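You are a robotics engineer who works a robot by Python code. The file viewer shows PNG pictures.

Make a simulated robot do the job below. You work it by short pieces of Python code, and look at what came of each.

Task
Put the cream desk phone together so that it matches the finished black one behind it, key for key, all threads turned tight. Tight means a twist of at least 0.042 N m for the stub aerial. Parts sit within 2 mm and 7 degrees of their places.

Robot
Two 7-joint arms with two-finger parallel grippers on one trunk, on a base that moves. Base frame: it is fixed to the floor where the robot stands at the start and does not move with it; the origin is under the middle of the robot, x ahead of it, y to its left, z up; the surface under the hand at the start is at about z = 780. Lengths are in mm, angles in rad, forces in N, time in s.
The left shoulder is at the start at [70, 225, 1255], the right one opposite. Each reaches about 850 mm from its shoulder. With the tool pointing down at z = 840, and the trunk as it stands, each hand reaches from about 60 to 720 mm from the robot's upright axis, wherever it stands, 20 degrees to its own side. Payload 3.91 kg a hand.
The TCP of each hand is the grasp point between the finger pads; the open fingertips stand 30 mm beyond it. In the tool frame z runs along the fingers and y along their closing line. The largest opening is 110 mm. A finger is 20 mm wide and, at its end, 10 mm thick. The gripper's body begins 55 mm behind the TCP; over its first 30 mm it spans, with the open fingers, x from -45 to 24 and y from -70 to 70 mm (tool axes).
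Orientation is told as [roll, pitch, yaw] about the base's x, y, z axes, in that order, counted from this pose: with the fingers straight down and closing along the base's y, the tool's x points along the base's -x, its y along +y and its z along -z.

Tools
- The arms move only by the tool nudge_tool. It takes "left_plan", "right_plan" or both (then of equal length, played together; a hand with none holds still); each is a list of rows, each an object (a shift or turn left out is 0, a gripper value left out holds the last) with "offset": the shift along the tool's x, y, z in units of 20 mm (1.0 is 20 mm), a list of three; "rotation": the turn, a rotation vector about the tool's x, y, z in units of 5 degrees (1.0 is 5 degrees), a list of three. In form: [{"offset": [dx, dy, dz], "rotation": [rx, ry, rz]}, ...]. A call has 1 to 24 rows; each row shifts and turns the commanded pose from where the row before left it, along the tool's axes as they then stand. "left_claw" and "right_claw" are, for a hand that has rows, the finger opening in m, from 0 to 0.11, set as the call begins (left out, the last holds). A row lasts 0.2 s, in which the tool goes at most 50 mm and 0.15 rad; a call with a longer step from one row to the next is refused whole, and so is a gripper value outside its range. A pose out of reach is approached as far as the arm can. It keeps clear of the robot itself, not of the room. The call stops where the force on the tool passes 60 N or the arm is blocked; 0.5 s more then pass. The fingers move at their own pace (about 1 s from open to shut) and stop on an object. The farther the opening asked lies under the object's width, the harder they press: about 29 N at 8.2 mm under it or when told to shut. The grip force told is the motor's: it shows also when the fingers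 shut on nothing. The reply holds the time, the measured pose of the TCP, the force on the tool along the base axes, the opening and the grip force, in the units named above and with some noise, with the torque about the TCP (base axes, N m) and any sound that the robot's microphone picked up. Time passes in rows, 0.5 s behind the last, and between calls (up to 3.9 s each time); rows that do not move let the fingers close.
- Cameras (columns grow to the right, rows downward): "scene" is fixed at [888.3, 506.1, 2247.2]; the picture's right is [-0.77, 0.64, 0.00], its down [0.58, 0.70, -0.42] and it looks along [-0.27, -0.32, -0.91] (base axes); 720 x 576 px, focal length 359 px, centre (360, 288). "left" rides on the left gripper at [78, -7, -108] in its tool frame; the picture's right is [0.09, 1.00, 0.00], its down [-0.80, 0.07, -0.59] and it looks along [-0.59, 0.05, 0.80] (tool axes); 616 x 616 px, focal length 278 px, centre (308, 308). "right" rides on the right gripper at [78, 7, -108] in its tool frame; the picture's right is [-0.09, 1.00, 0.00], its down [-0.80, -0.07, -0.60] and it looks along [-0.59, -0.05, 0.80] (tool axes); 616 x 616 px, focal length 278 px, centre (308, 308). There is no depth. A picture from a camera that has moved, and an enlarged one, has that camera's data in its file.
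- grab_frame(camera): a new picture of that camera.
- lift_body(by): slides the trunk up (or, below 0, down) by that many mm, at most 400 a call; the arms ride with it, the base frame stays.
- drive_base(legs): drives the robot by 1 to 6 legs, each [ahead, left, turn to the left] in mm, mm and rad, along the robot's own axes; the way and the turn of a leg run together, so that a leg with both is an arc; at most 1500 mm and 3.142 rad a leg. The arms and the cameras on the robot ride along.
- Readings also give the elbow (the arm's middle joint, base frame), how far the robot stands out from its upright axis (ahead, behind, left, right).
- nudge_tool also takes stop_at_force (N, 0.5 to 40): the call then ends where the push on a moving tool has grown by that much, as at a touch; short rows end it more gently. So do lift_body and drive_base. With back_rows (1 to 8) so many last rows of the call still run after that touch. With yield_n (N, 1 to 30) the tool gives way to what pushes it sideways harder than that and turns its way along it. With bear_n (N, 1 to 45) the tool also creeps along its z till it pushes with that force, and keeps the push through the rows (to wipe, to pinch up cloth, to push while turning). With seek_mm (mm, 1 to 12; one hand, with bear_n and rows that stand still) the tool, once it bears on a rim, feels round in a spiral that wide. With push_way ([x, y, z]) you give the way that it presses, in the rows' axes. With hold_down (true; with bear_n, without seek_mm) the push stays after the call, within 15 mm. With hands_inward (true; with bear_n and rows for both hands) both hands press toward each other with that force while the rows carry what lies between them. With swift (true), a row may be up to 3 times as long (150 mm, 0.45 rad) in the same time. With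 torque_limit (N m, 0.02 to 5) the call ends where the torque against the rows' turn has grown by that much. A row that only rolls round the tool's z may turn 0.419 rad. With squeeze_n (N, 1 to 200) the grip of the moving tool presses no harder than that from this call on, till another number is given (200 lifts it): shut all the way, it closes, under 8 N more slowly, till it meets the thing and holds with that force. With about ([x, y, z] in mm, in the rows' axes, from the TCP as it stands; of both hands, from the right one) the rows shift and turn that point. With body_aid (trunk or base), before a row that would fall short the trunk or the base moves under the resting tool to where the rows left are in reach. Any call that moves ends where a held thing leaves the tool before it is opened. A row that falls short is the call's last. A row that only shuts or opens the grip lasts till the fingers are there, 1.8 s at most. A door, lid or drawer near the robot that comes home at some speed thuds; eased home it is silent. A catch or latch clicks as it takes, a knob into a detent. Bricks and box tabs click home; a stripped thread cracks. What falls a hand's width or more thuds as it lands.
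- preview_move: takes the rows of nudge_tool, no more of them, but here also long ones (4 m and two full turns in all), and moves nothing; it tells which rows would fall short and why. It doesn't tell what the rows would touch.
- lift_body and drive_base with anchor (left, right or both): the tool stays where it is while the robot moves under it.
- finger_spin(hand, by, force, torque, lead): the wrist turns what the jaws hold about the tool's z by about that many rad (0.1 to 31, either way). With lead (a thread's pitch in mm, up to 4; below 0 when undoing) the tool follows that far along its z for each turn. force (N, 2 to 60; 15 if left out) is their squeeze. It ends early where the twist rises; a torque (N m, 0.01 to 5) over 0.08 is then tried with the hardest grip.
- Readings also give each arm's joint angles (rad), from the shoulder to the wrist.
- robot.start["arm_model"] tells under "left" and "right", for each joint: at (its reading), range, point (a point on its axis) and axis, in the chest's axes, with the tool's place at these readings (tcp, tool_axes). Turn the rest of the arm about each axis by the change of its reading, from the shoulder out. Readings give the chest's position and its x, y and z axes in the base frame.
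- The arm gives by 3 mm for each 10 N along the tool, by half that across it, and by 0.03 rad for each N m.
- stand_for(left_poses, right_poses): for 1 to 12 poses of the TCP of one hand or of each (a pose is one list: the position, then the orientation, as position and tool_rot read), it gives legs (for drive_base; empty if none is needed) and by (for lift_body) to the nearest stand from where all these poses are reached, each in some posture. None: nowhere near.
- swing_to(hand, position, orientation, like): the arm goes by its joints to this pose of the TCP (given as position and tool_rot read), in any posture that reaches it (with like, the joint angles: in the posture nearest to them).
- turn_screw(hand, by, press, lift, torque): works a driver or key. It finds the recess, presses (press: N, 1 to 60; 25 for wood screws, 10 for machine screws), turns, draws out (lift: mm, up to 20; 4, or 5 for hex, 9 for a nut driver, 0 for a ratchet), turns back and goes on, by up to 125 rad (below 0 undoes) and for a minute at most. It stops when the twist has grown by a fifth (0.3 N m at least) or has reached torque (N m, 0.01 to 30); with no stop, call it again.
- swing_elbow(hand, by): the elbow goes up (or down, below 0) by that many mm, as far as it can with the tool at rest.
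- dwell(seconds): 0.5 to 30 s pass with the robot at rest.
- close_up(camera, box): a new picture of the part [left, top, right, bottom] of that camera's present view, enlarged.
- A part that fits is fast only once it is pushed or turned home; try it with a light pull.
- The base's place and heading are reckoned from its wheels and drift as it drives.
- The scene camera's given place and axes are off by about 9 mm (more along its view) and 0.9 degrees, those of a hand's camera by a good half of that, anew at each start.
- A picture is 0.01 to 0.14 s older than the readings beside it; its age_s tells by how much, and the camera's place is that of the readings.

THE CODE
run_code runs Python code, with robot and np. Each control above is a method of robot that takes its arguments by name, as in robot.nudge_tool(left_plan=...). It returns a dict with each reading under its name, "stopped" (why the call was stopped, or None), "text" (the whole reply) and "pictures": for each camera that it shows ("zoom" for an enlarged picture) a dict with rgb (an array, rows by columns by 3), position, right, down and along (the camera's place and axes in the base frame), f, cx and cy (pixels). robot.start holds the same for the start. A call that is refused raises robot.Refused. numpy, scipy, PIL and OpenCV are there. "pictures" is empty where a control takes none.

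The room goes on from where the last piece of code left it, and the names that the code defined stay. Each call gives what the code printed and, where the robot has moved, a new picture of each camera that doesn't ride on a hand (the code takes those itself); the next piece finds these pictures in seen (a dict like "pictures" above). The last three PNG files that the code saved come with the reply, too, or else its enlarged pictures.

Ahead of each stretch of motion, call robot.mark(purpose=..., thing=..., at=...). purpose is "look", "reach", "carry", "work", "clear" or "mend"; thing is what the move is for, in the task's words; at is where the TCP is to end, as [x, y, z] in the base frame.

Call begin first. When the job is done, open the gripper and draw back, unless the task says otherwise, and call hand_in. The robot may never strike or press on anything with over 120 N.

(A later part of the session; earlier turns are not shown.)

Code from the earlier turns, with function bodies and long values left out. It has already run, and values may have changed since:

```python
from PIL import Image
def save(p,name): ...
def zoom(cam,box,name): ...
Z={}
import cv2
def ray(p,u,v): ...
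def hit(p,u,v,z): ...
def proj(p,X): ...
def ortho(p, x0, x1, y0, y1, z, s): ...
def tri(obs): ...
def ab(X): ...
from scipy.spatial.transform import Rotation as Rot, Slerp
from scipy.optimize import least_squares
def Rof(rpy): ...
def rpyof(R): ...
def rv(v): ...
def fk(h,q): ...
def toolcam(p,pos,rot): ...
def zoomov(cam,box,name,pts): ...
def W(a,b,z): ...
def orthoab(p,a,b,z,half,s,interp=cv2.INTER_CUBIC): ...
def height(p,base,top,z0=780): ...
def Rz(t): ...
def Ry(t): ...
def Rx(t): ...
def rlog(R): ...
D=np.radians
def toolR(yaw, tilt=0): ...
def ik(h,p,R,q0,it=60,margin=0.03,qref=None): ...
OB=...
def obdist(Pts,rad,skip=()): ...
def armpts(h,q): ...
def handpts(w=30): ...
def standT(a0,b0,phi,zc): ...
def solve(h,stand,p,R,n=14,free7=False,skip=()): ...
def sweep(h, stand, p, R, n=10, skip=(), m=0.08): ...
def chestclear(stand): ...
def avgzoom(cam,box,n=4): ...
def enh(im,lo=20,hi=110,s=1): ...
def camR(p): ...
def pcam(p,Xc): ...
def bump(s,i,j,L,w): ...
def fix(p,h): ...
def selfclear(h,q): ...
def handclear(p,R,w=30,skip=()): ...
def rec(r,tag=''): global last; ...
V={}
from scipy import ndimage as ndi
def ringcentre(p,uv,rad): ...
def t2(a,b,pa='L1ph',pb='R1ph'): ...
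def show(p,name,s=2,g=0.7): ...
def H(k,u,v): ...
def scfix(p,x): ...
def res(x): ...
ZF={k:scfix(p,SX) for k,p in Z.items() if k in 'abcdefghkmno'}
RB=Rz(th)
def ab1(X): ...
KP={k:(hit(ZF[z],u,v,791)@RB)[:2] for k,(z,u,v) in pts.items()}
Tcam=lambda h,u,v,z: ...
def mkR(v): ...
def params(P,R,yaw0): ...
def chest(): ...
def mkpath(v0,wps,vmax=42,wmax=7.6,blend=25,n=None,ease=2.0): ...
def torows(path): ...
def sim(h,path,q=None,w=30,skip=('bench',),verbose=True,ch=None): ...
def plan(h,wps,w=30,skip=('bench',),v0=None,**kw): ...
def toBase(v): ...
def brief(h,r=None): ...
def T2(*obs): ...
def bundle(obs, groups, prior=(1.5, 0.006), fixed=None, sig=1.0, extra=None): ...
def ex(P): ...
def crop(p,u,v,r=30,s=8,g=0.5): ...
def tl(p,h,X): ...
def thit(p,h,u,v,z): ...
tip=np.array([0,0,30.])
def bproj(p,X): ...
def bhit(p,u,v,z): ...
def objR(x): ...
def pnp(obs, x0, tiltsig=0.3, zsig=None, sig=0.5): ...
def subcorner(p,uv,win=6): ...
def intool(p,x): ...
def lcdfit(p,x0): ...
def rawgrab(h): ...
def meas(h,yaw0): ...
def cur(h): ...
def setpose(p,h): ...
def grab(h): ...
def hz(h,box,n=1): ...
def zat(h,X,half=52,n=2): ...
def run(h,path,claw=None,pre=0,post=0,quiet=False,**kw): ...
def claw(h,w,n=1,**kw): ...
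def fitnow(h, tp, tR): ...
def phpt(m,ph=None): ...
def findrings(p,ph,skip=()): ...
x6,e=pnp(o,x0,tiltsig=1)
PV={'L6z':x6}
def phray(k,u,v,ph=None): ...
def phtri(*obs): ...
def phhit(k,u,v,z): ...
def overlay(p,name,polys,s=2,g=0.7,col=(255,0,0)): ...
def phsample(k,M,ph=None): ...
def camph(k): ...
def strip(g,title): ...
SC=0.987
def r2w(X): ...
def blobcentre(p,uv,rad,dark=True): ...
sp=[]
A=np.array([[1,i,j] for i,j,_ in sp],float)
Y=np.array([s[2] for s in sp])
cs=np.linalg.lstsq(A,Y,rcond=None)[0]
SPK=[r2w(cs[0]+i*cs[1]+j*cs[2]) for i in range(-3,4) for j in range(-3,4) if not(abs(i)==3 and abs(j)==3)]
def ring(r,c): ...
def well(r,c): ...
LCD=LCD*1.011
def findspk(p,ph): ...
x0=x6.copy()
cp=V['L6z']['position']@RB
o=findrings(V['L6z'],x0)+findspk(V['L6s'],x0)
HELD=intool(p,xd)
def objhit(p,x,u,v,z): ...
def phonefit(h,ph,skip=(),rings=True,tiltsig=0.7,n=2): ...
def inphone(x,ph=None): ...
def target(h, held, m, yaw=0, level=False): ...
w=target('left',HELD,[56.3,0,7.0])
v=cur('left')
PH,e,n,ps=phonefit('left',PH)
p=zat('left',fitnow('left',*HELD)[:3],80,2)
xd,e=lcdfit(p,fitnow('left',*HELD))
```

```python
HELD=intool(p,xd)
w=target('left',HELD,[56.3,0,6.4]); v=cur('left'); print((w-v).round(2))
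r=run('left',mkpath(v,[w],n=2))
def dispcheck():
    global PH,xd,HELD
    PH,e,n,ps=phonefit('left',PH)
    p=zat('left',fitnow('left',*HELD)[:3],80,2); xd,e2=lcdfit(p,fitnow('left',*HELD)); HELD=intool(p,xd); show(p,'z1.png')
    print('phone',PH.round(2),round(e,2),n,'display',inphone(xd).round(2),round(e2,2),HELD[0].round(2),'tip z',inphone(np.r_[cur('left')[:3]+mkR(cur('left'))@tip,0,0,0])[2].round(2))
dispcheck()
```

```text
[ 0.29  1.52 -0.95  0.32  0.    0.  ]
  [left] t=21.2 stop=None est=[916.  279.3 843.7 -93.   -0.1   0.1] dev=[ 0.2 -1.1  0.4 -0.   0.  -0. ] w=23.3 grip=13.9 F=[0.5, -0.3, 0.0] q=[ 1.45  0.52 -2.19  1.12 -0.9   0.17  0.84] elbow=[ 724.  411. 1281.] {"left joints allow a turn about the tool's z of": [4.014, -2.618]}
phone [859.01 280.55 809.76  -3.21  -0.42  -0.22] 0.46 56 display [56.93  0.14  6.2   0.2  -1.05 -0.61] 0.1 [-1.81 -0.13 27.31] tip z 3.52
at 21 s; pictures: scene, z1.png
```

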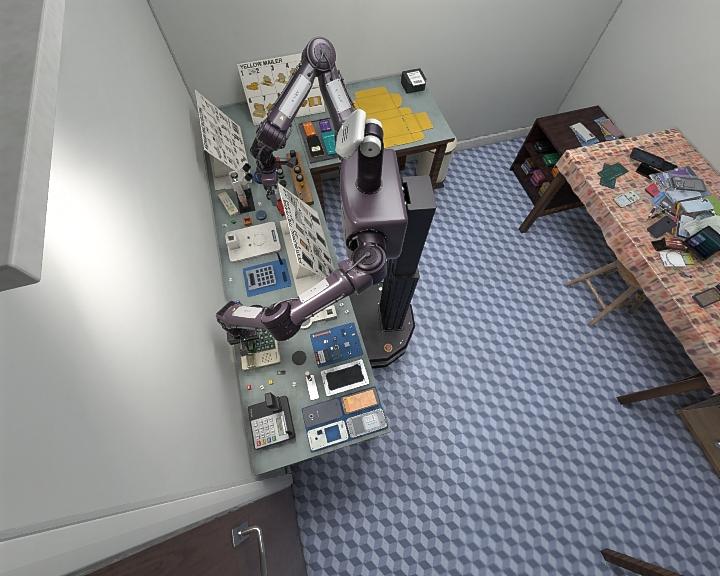

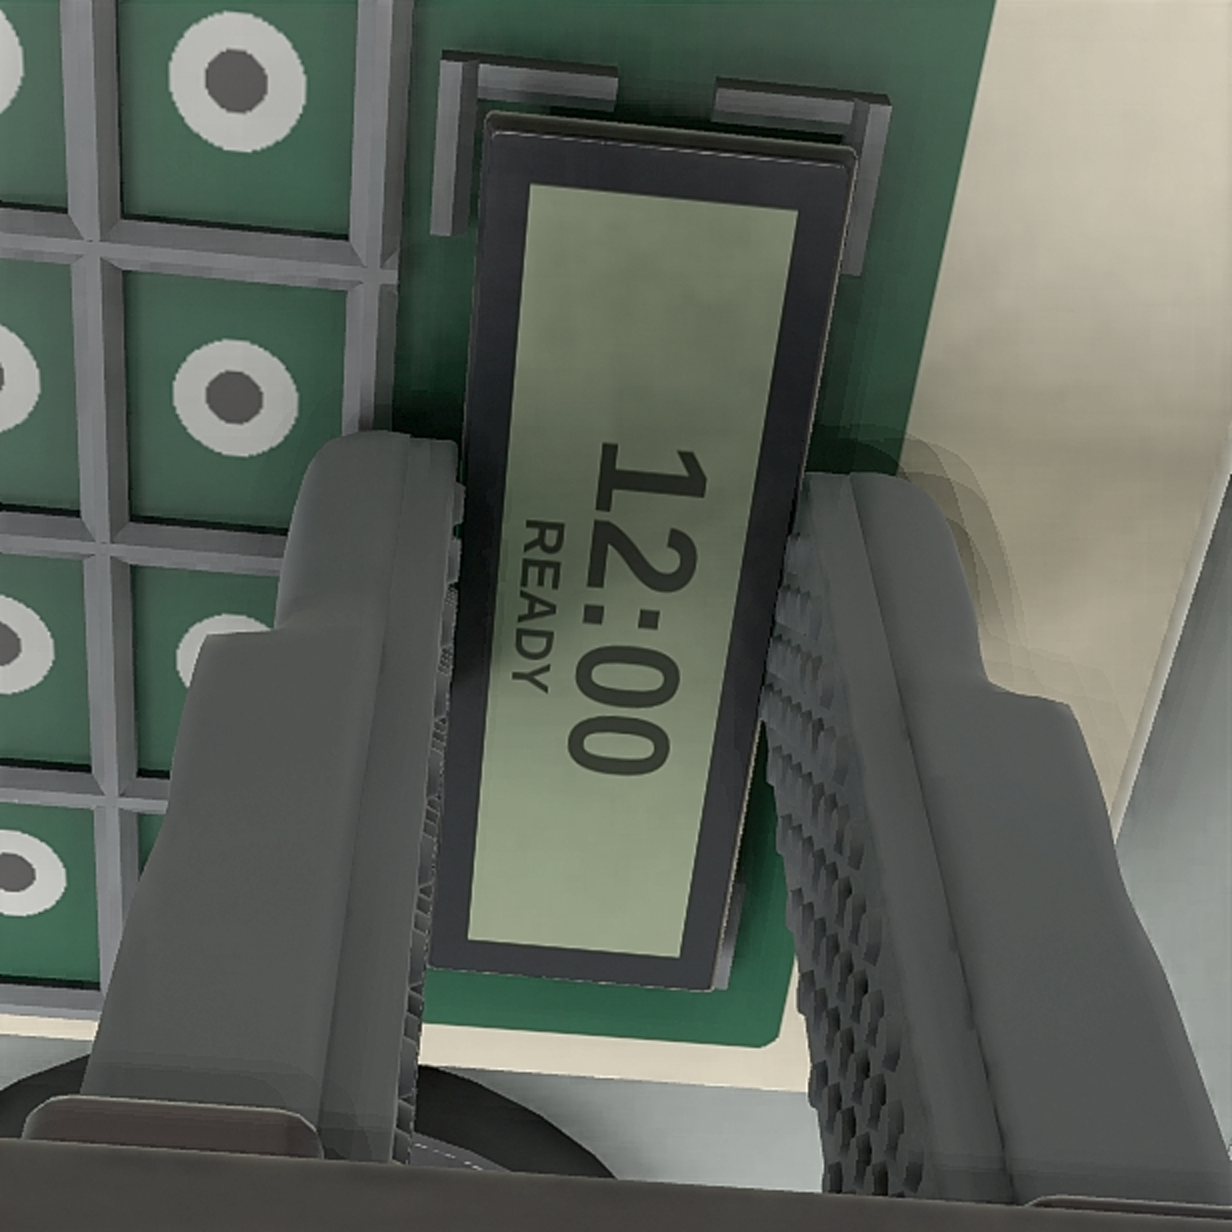

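```python
w=target('left',HELD,[56.35,0,3.9]); v=cur('left'); print((w-v).round(2))
r=run('left',mkpath(v,[np.r_[w[:2],v[2]-0.7,w[3:]],w],n=5,blend=0,vmax=1),post=2,stop_at_force=2.5)
dispcheck()
```

```text
[-0.56 -0.11 -2.31 -0.2   0.    0.  ]
  [left] t=22.8 stop=None est=[915.4 279.2 841.5 -93.2  -0.1   0.1] dev=[-0.2 -0.   0.6 -0.3 -0.1 -0.1] w=23.3 grip=14.7 F=[-0.11, 0.06, -0.11] q=[ 1.45  0.53 -2.19  1.13 -0.89  0.17  0.84] elbow=[ 722.  413. 1283.] {"left joints allow a turn about the tool's z of": [4.014, -2.618]}
phone [860.04 279.67 808.82  -3.    -0.39  -0.24] 0.46 55 display [55.23  0.62  4.98 -0.26 -1.04 -0.56] 0.1 [-1.8  -0.13 27.29] tip z 2.28
at 23 s; pictures: scene, z1.png
```

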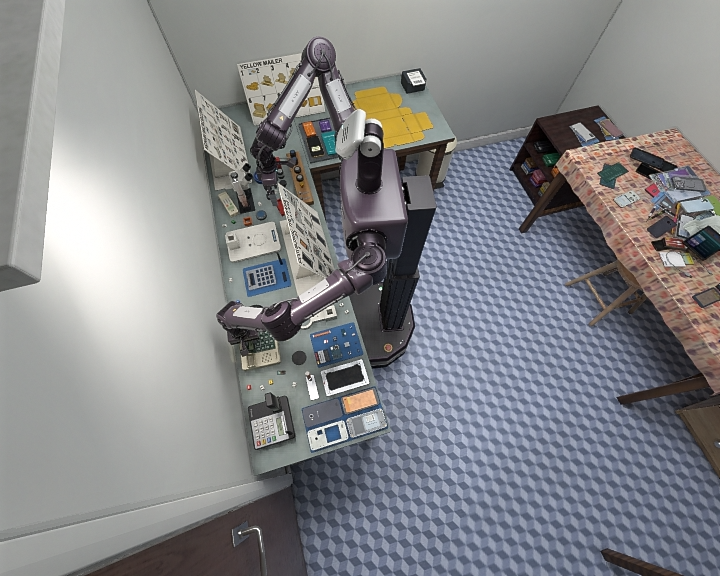

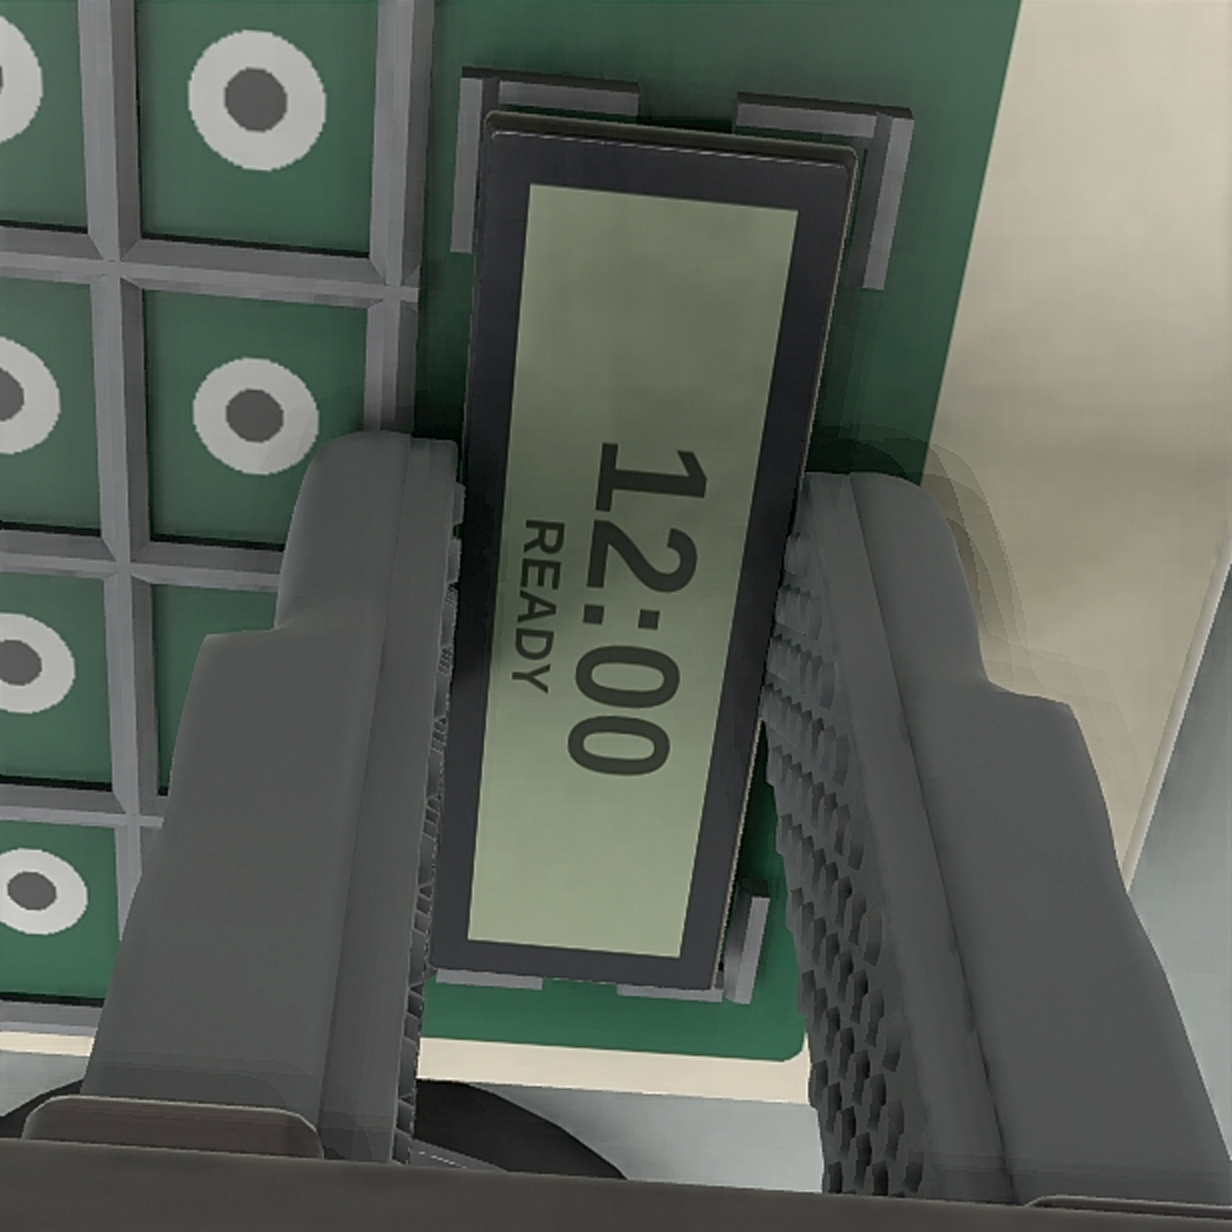

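```python
w=target('left',HELD,[56.2,0.1,4.3]); v=cur('left'); w[3]=v[3]+0.1; print((w-v).round(2))
r=run('left',mkpath(v,[w],n=1),post=2)
dispcheck(); print(r['left_joint angles'])
```

```text
[ 0.94 -0.57 -0.67  0.1   0.    0.  ]
  [left] t=23.5 stop=None est=[916.1 278.6 840.9 -93.2  -0.2   0.1] dev=[-1.8  0.3  0.9 -0.3 -0.1 -0.3] w=23.3 grip=14.0 F=[-1.04, 2.55, 2.41] q=[ 1.44  0.52 -2.2   1.12 -0.9   0.18  0.83] elbow=[ 724.  410. 1278.] {"left joints allow a turn about the tool's z of": [4.014, -2.618]}
phone [860.3  279.17 808.41  -2.91  -0.56  -0.35] 0.46 56 display [55.64  0.56  4.72 -0.29 -0.82 -0.42] 0.09 [-1.79 -0.14 27.26] tip z 1.99
[1.445, 0.517, -2.196, 1.115, -0.899, 0.176, 0.833]
at 24 s; pictures: scene, z1.png
```

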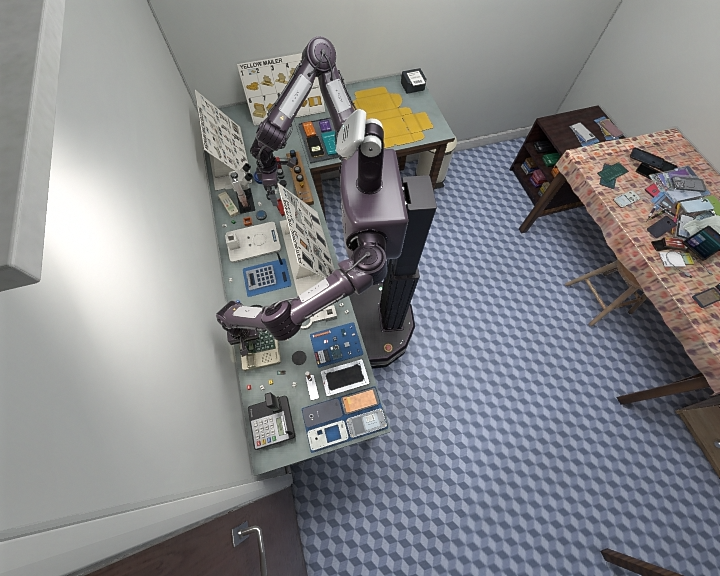

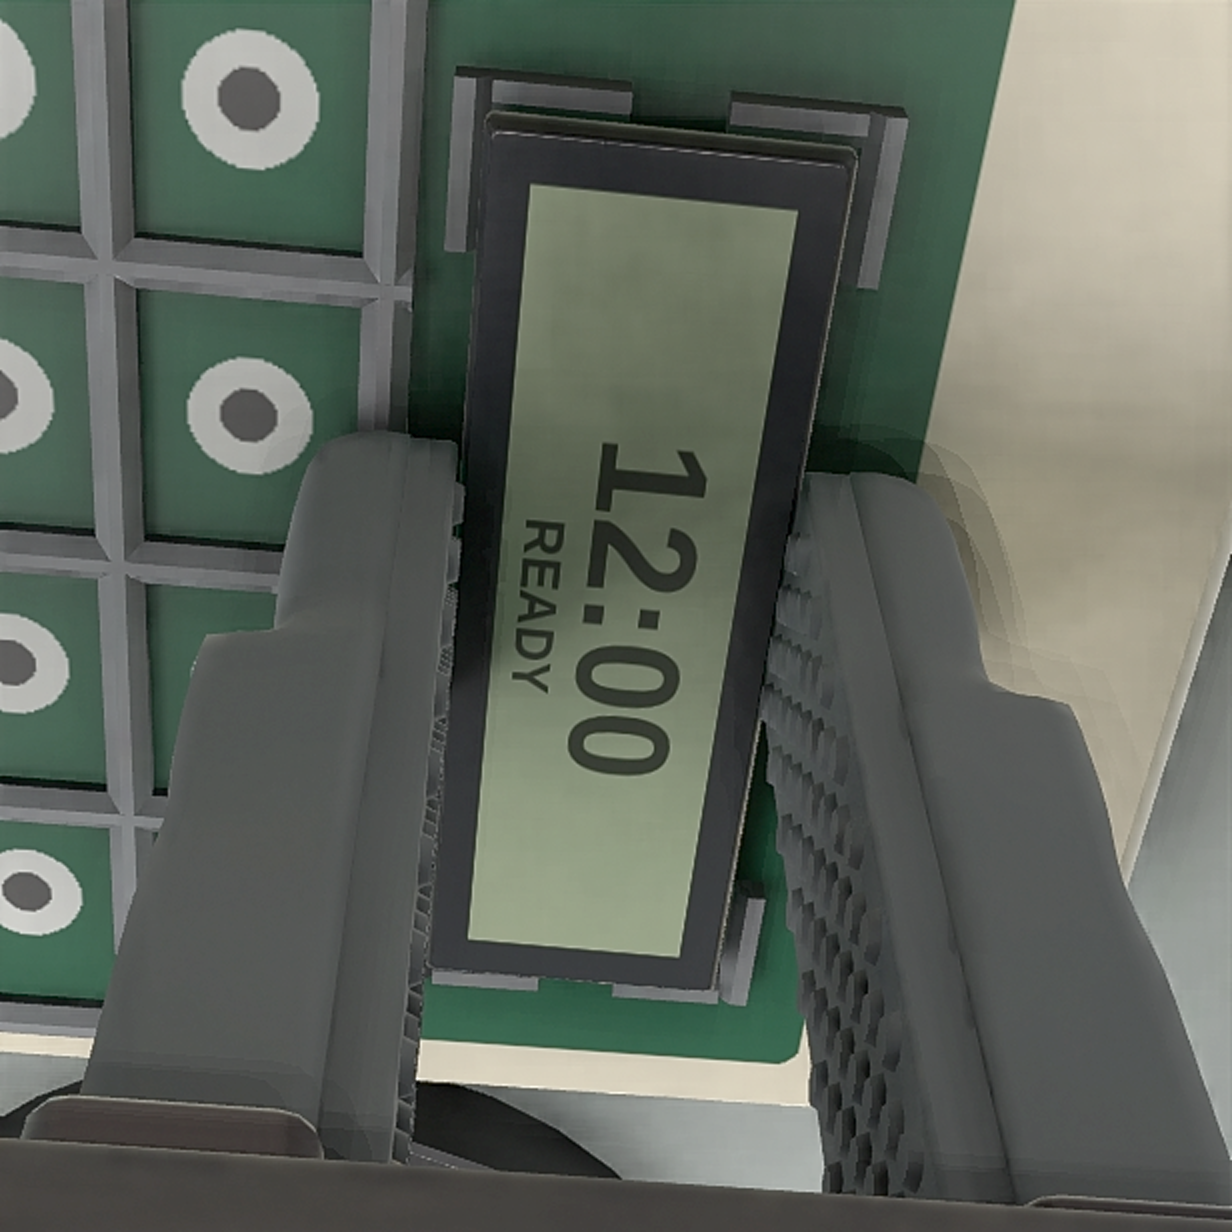

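```python
v=cur('left'); up=lambda v,d: np.r_[v[:2],v[2]+d,v[3:]]
robot.mark(purpose='clear',thing='display',at=toBase(up(v,35)))
path=np.vstack([v,up(v,0.7),up(v,0.7),up(v,0.7),up(v,0.7),up(v,5),up(v,18),up(v,35)])
r=run('left',path,claw=30)
PH,e,n,ps=phonefit('left',PH); print(PH.round(2),e,n)
x0=np.r_[phpt([56.3,0,2.7]),PH[3:]]
p=zat('left',x0[:3],75,3); xd,e2=lcdfit(p,x0); print(inphone(xd).round(2),e2); show(p,'z1.png')
```

```text
[left] t=25.8 stop=None est=[916.  278.8 875.8 -93.1  -0.2   0.1] dev=[-0.2  1.1 -0.9  0.3 -0.   0.3] w=30.3 grip=0.0 F=[-0.2, -0.1, 0.1] q=[ 1.52  0.57 -2.17  1.22 -0.96  0.15  0.85] elbow=[ 720.  425. 1302.] {"left joints allow a turn about the tool's z of": [4.014, -2.443]}
[858.72 279.93 810.56  -3.4   -0.17  -0.16] 0.36707892506159495 53
[56.25 -0.37  1.13 -0.11  0.05 -0.16] 0.20827822769099466
at 26 s; pictures: scene, z1.png
```

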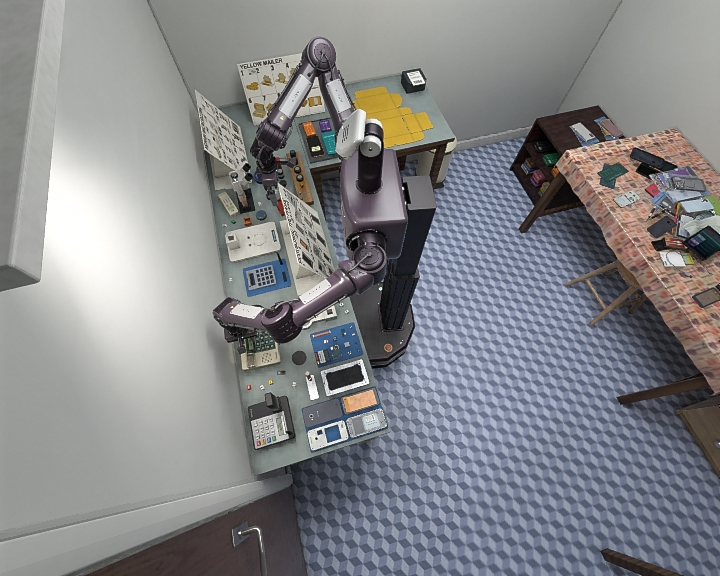

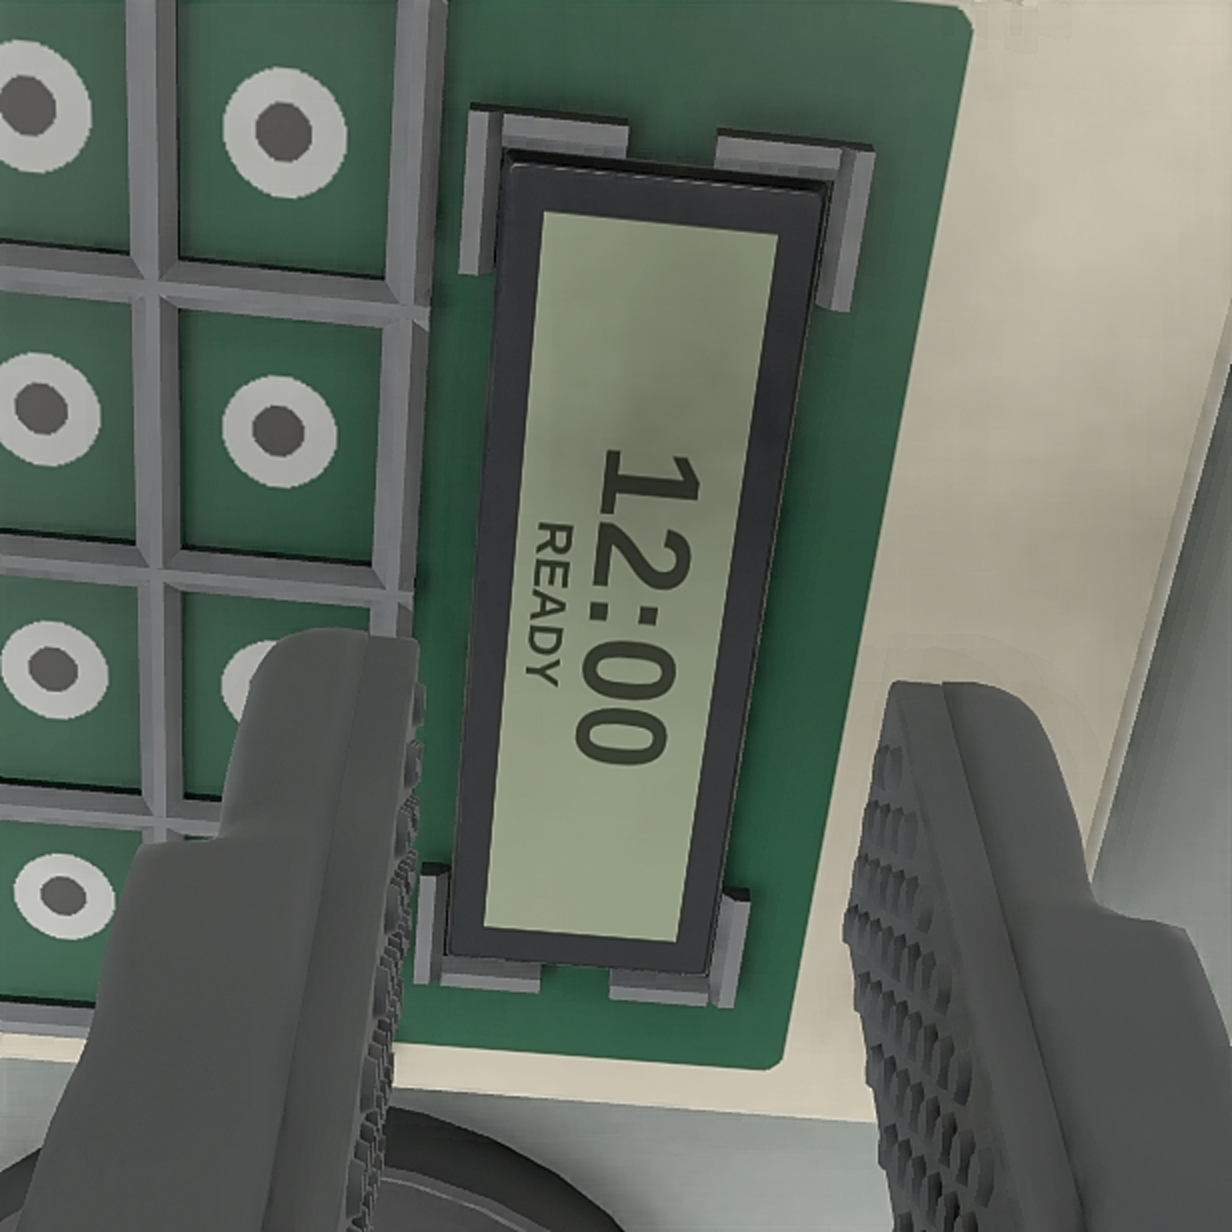

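```python
ZT=779.0
V['k0']=zat('left',(770,293,785),40,4); show(V['k0'],'z1.png')
p=grab('left'); show(p,'l.png')
print(bproj(p,(950,448,785)),bproj(p,(903,464,785)),bproj(p,(867,453,785)))
```

```text
[ 422.50028183 -196.36044   ] [ 300.56739294 -294.89815909] [ 200.92084055 -239.81580925]
at 26 s; pictures: z1.png, l.png
```

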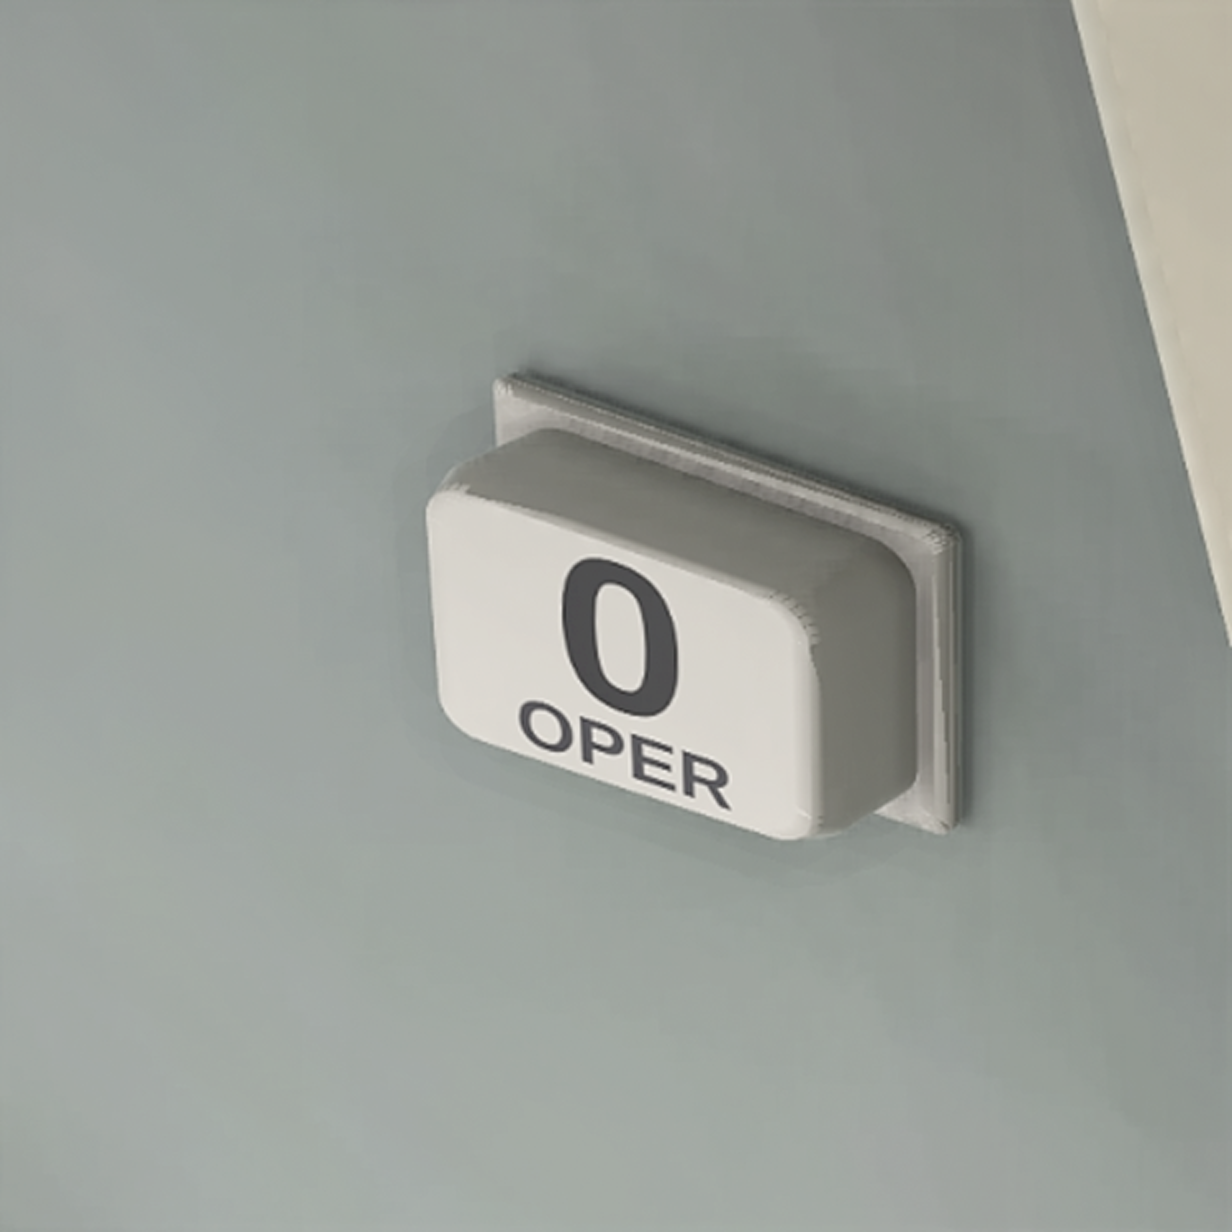

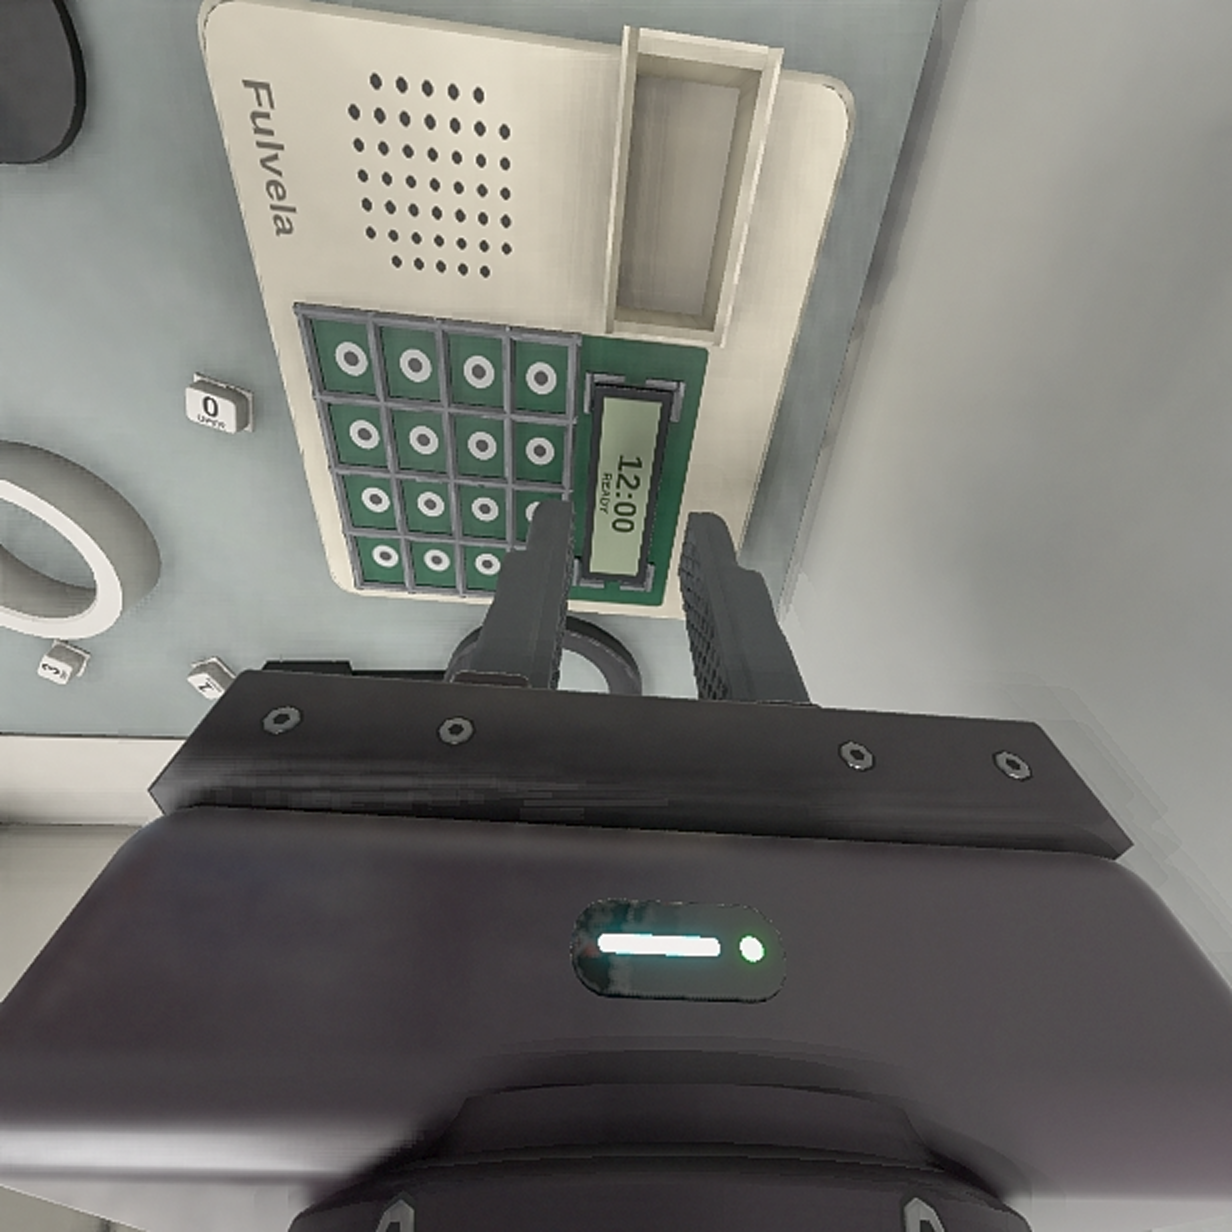

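```python
from scipy.spatial import ConvexHull
def rrect(hx,hy,r,z,n=6):
    P=[]
    for sx,sy,a0 in((1,1,0),(-1,1,90),(-1,-1,180),(1,-1,270)):
        for a in np.radians(np.linspace(a0,a0+90,n)): P.append([sx*(hx-r)+r*np.cos(a),sy*(hy-r)+r*np.sin(a),z])
    return np.array(P)
def polyd(poly,q):
    a=poly; b=np.roll(poly,-1,0); d=b-a; L=(d*d).sum(1)+1e-12; t=np.clip(((q-a)*d).sum(1)/L,0,1); e=q-(a+t[:,None]*d); i=(e*e).sum(1).argmin()
    area=np.sum(a[:,0]*b[:,1]-a[:,1]*b[:,0]); return np.hypot(*e[i])*np.sign((d[i,1]*e[i,0]-d[i,0]*e[i,1])*area)
def hull(P): return P[ConvexHull(P).vertices]
CK={'k0':dict(cap=[(427,515),(432,600),(438,690),(470,737),(600,780),(700,812),(770,836),(447,718),(790,839),(440,486),(452,468),(470,459),(495,446),(520,434),(820,836),(845,829),(875,812),(905,793),(550,429),(700,479),(850,531),(895,552),(914,590),(916,700),(917,775)],
   fl=[(520,370),(740,446),(955,522),(965,540),(964,700),(963,818),(493,390),(495,440),(880,813),(940,832)],top=[(520,514),(620,546),(720,579)]),
 'L2k':dict(cap=[(848,625),(740,735),(610,858),(420,830),(560,868),(825,567),(837,592),(765,520),(800,547),(355,797),(382,812),(305,755),(330,777),(280,695),(400,570),(520,455),(600,453),(700,484)],
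   fl=[(192,708),(350,546),(503,388),(520,386),(650,427),(780,468),(787,487),(765,515),(215,730),(295,753)],top=[(740,571),(790,586)])}
def kparts(k):
    fx,fy,tf,cx,cy,rc,z1,tx,ty,rt,Hh=k
    return np.vstack([rrect(fx,fy,0.4,0),rrect(fx,fy,0.4,tf)]),np.vstack([rrect(cx,cy,rc,tf),rrect(cx,cy,rc,z1),rrect(tx,ty,rt,Hh)]),rrect(tx,ty,rt,Hh)
def res(x):
    fl,cap,top=kparts(x[:11]); r=[]
    for i,k in enumerate(CK):
        q=x[11+3*i:14+3*i]; f=lambda M: 2*bproj(V[k],M@Rz(D(q[2])).T+[q[0],q[1],ZT])
        for name,M in(('fl',hull(f(fl))),('cap',hull(f(cap))),('top',f(top))): r+=[polyd(M,np.array(u,float)) for u in CK[k][name]]
    return np.array(r)
c0=bhit(V['k0'],620/2,665/2,790); c1=bhit(V['L2k'],628/2,715/2,790)
s=least_squares(res,np.r_[7.4,9.4,1.2,6.2,8.2,2,8,5.7,7.7,1.8,11,c0[:2],75,c1[:2],170]); print(dict(zip('fx fy tf cx cy rc z1 tx ty rt H'.split(),s.x[:11].round(2).tolist())),s.x[11:].round(1),np.sqrt(np.mean(s.fun**2)))
KM=s.x[:11].copy()
def keypolys(x):
    fx,fy,tf,cx,cy,rc,z1,tx,ty,rt,Hh=KM; R=objR(np.r_[x,[0]*(6-len(x))])
    return [np.vstack([M,M[:1]])@R.T+x[:3] for M in(rrect(fx,fy,.4,0),rrect(fx,fy,.4,tf),rrect(cx,cy,rc,tf),rrect(cx,cy,rc,z1),rrect(tx,ty,rt,Hh))]
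overlay(V['k0'],'z1.png',keypolys(np.r_[s.x[11:13],ZT,s.x[13]])); _=overlay(V['L2k'],'z2.png',keypolys(np.r_[s.x[14:16],ZT,s.x[16]]))
```

```text
{'fx': 7.4, 'fy': 9.5, 'tf': 1.65, 'cx': 5.97, 'cy': 8.21, 'rc': 1.07, 'z1': 7.23, 'tx': 5.76, 'ty': 7.8, 'rt': 1.63, 'H': 9.88} [771.9 291.8  71.  960.4 -49.3 169. ] 1.522407957447474
at 26 s; pictures: z1.png, z2.png
```

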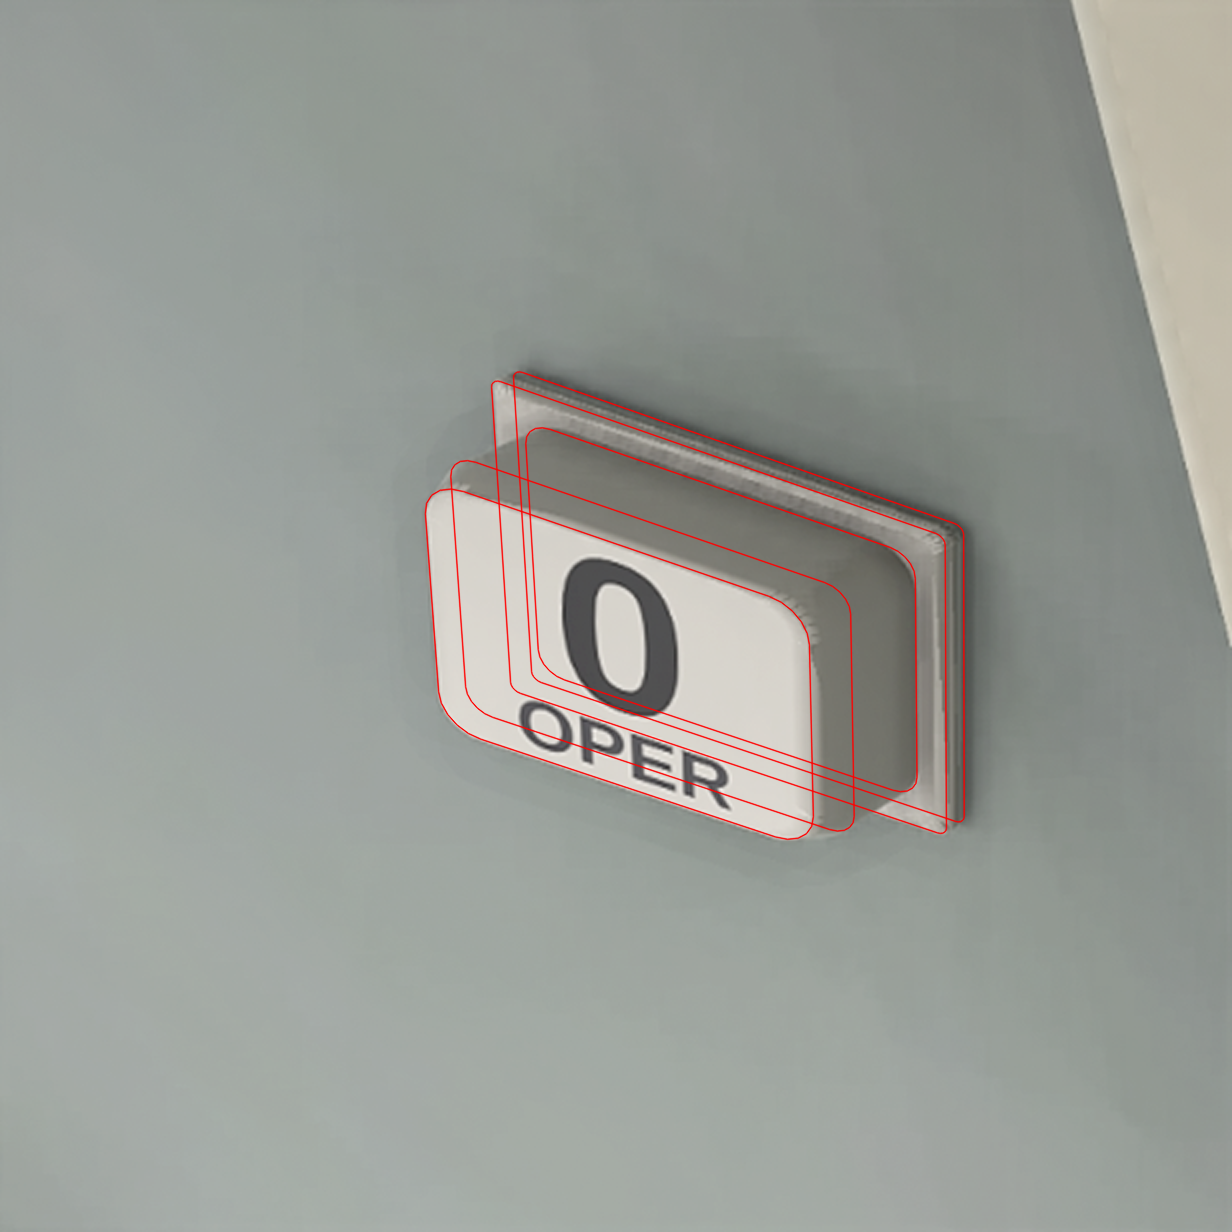

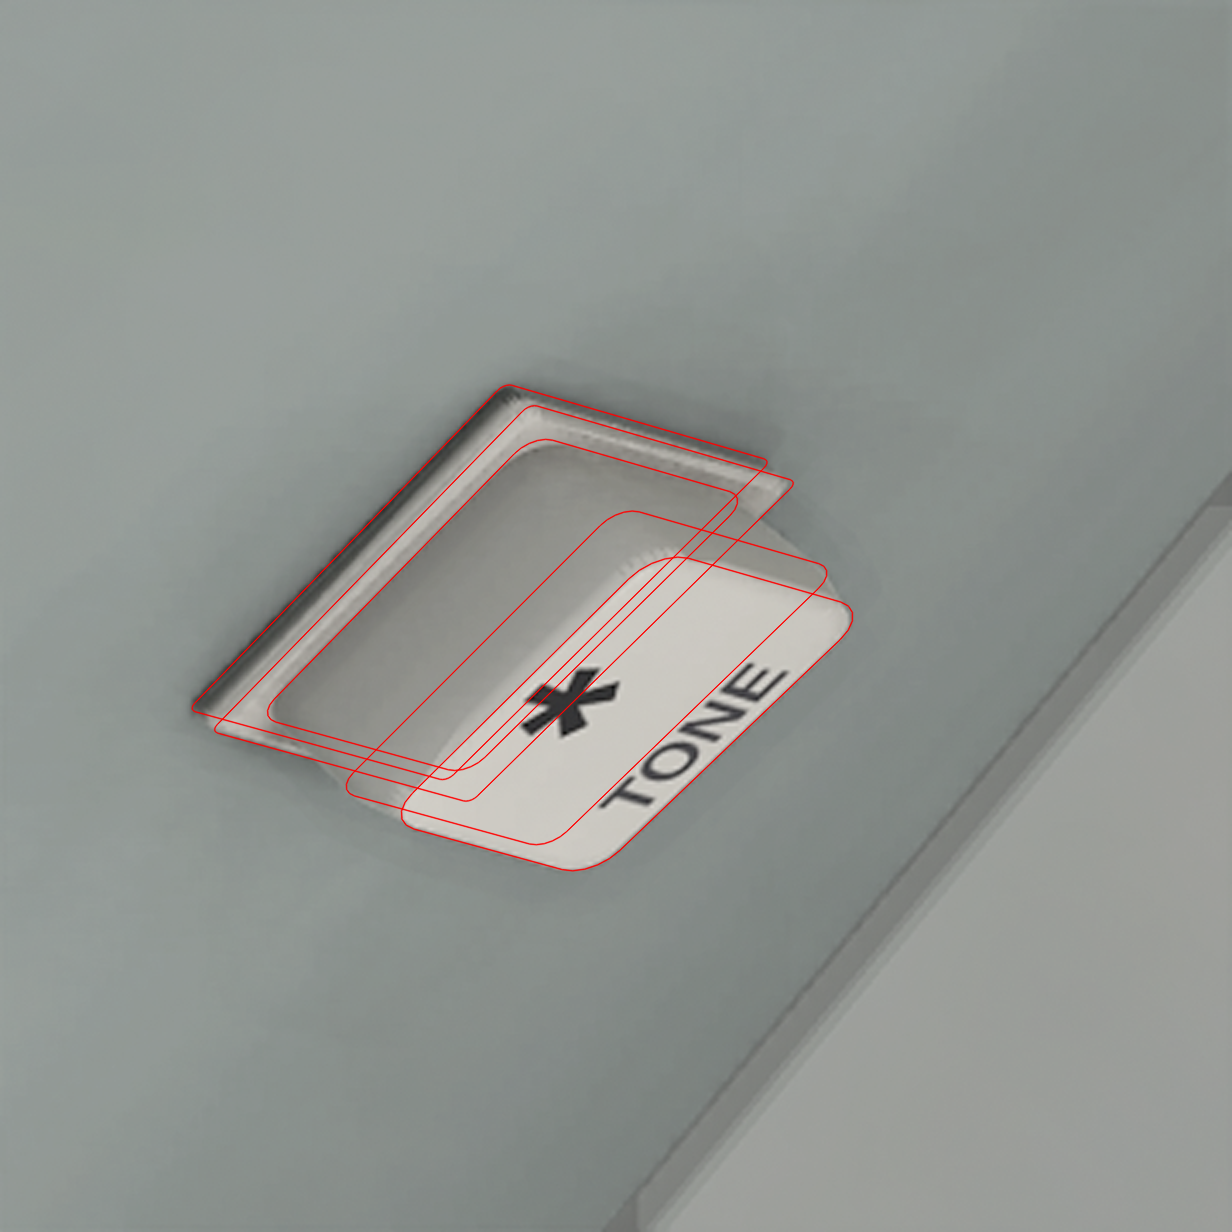

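```python
g=ZF['g']
print('bench edge',ab(hit(g,210,267,779)),ab(hit(g,172,10,779)),'skirting foot',ab(hit(g,388,230,0)),'top',[ab(hit(g,362,230,z)) for z in(60,80,100)],'frame foot',ab(hit(g,398,300,0)),'door foot',ab(hit(g,432,570,0)))
im=Z['g']['rgb'][190:340,320:470]; Image.fromarray(cv2.resize((255*(im/255.)**0.5).astype(np.uint8),None,fx=6,fy=6,interpolation=cv2.INTER_CUBIC)).save('z1.png')
PSI={'END':-3,'5':13,'MUTE':0,'6':157,'0':71,'1':-163,'3':135,'2':-71,'4':-83,'#':-71,'RDL':117,'*':169,'8':80,'CALL':-148,'7':-175,'9':164}
SLOT={k:(i//4,i%4) for i,k in enumerate('1 2 3 CALL 4 5 6 RDL 7 8 9 MUTE * 0 # END'.split())}
KP['0']=np.array([771.9,291.8]); KP['*']=np.array([960.4,-49.3])
def gpose(k,yaw,tilt,zg,dz=0,xy=None,z0=None):
    v=np.r_[0,0,0,yaw,tilt,0.]; xy=KP[k] if xy is None else xy
    v[:3]=np.r_[xy,(ZT if z0 is None else z0)+zg+10*abs(np.sin(D(tilt)))+dz]-mkR(v)@tip; return v
OB['wall']=(992,1300,-2000,2000,2000); OB['cream']=(810,965,222,392,811); OB['cradle']=(907,941,330,386,837)
hv=gpose('END',-3,7,3.6,22); print(hv.round(1),handclear(gpose('END',-3,7,3.6)[:3],mkR(hv),28,('bench',)))
path=plan('left',[(905,340,890,-55,3),(935,440,880,-6,7),hv],w=28)
```

```text
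bench edge [987. 761. 779.] [987. 573. 779.] skirting foot [975. 751.   0.] top [array([994., 745.,  60.]), array([990., 745.,  80.]), array([987., 746., 100.])] frame foot [979. 824.   0.] door foot [ 997. 1086.    0.]
[948.7 448.5 835.6  -3.    7.    0. ] (4.6, 'wall', 45)
left: rows 15, ikfail [], arm (3.5, 'wall', 13)@15, hand (4.6, 'wall', 45)@15, self 188, end q [ 1.26  0.83 -1.92  0.94 -0.86  0.11  1.93] elbow [ 679.  494. 1252.]
  preview: every row is in reach
at 26 s; pictures: scene, z1.png
```

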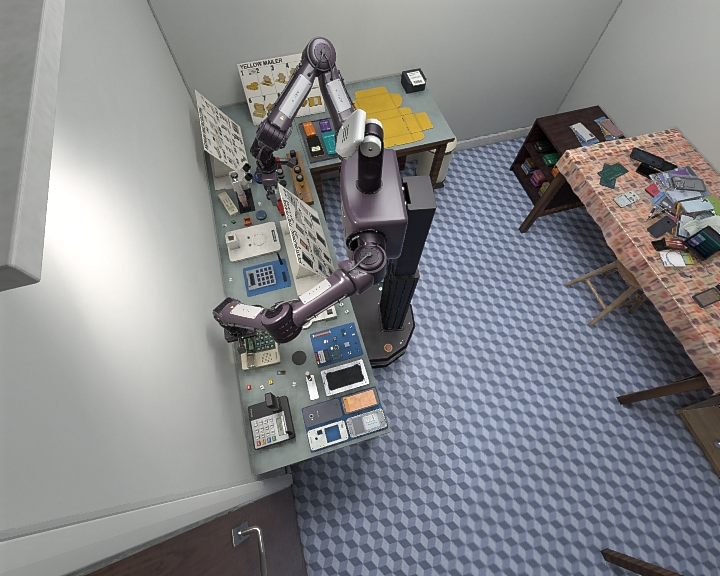

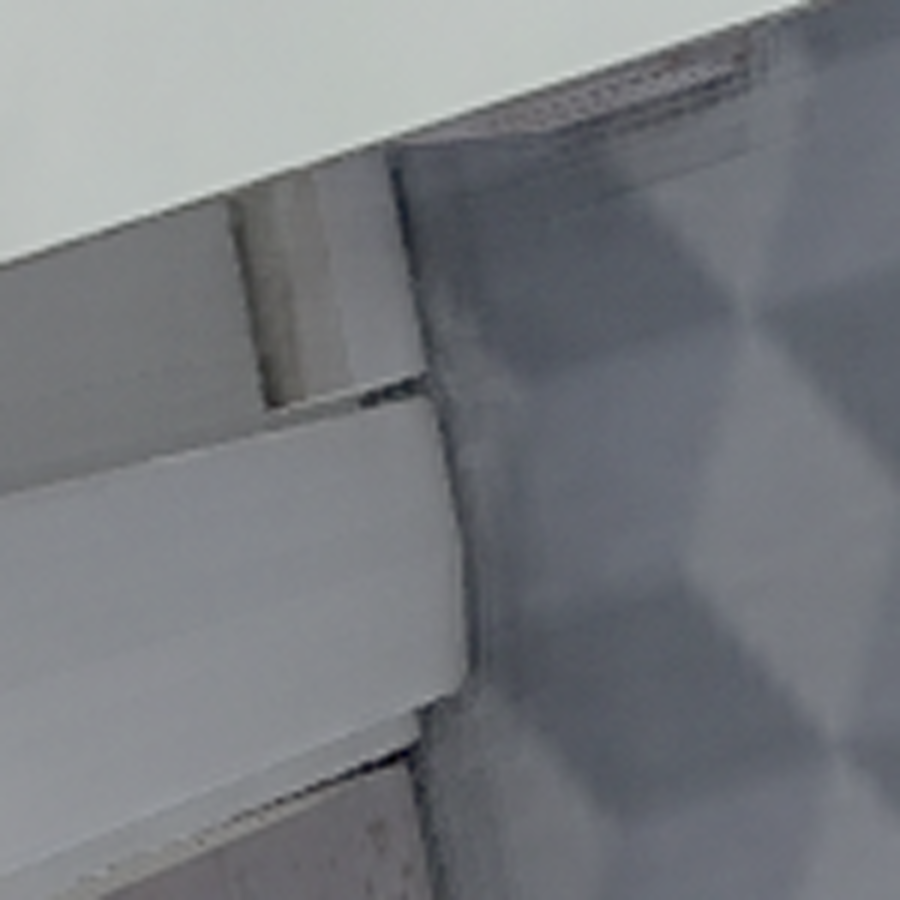

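```python
OB['wall']=(989,1300,-2000,2000,2000)
hv=gpose('END',-3,12,3.3,20); print(hv.round(1))
path=plan('left',[(905,340,890,-55,5),(930,440,876,-6,12),hv],w=28)
robot.mark(purpose='reach',thing='END key',at=toBase(gpose('END',-3,12,3.3)))
r=run('left',path,claw=27)
p=V['e1']=zat('left',np.r_[KP['END'],785],52,3); overlay(p,'z1.png',keypolys(np.r_[KP['END'],ZT,-3])); show(grab('left'),'l.png',s=1)
```

```text
[946.1 448.6 833.7  -3.   12.    0. ]
left: rows 15, ikfail [], arm (13.8, 'wall', 13)@0, hand (7.2, 'wall', 39)@0, self 188, end q [ 1.25  0.91 -1.91  1.07 -0.76  0.02  1.96] elbow [ 665.  514. 1255.]
  preview: every row is in reach
  [left] t=30.0 stop=None est=[947.2 448.1 832.1  -3.1  11.9  -0.3] dev=[ 1.8 -0.8 -2.7 -0.2 -0.1 -0.5] w=27.1 grip=0.1 F=[-0.8, 0.4, 0.0] q=[ 1.25  0.91 -1.92  1.07 -0.74  0.02  1.96] elbow=[ 666.  512. 1257.] {"left joints allow a turn about the tool's z of": [5.236, -5.76]}
at 30 s; pictures: scene, z1.png, l.png
```

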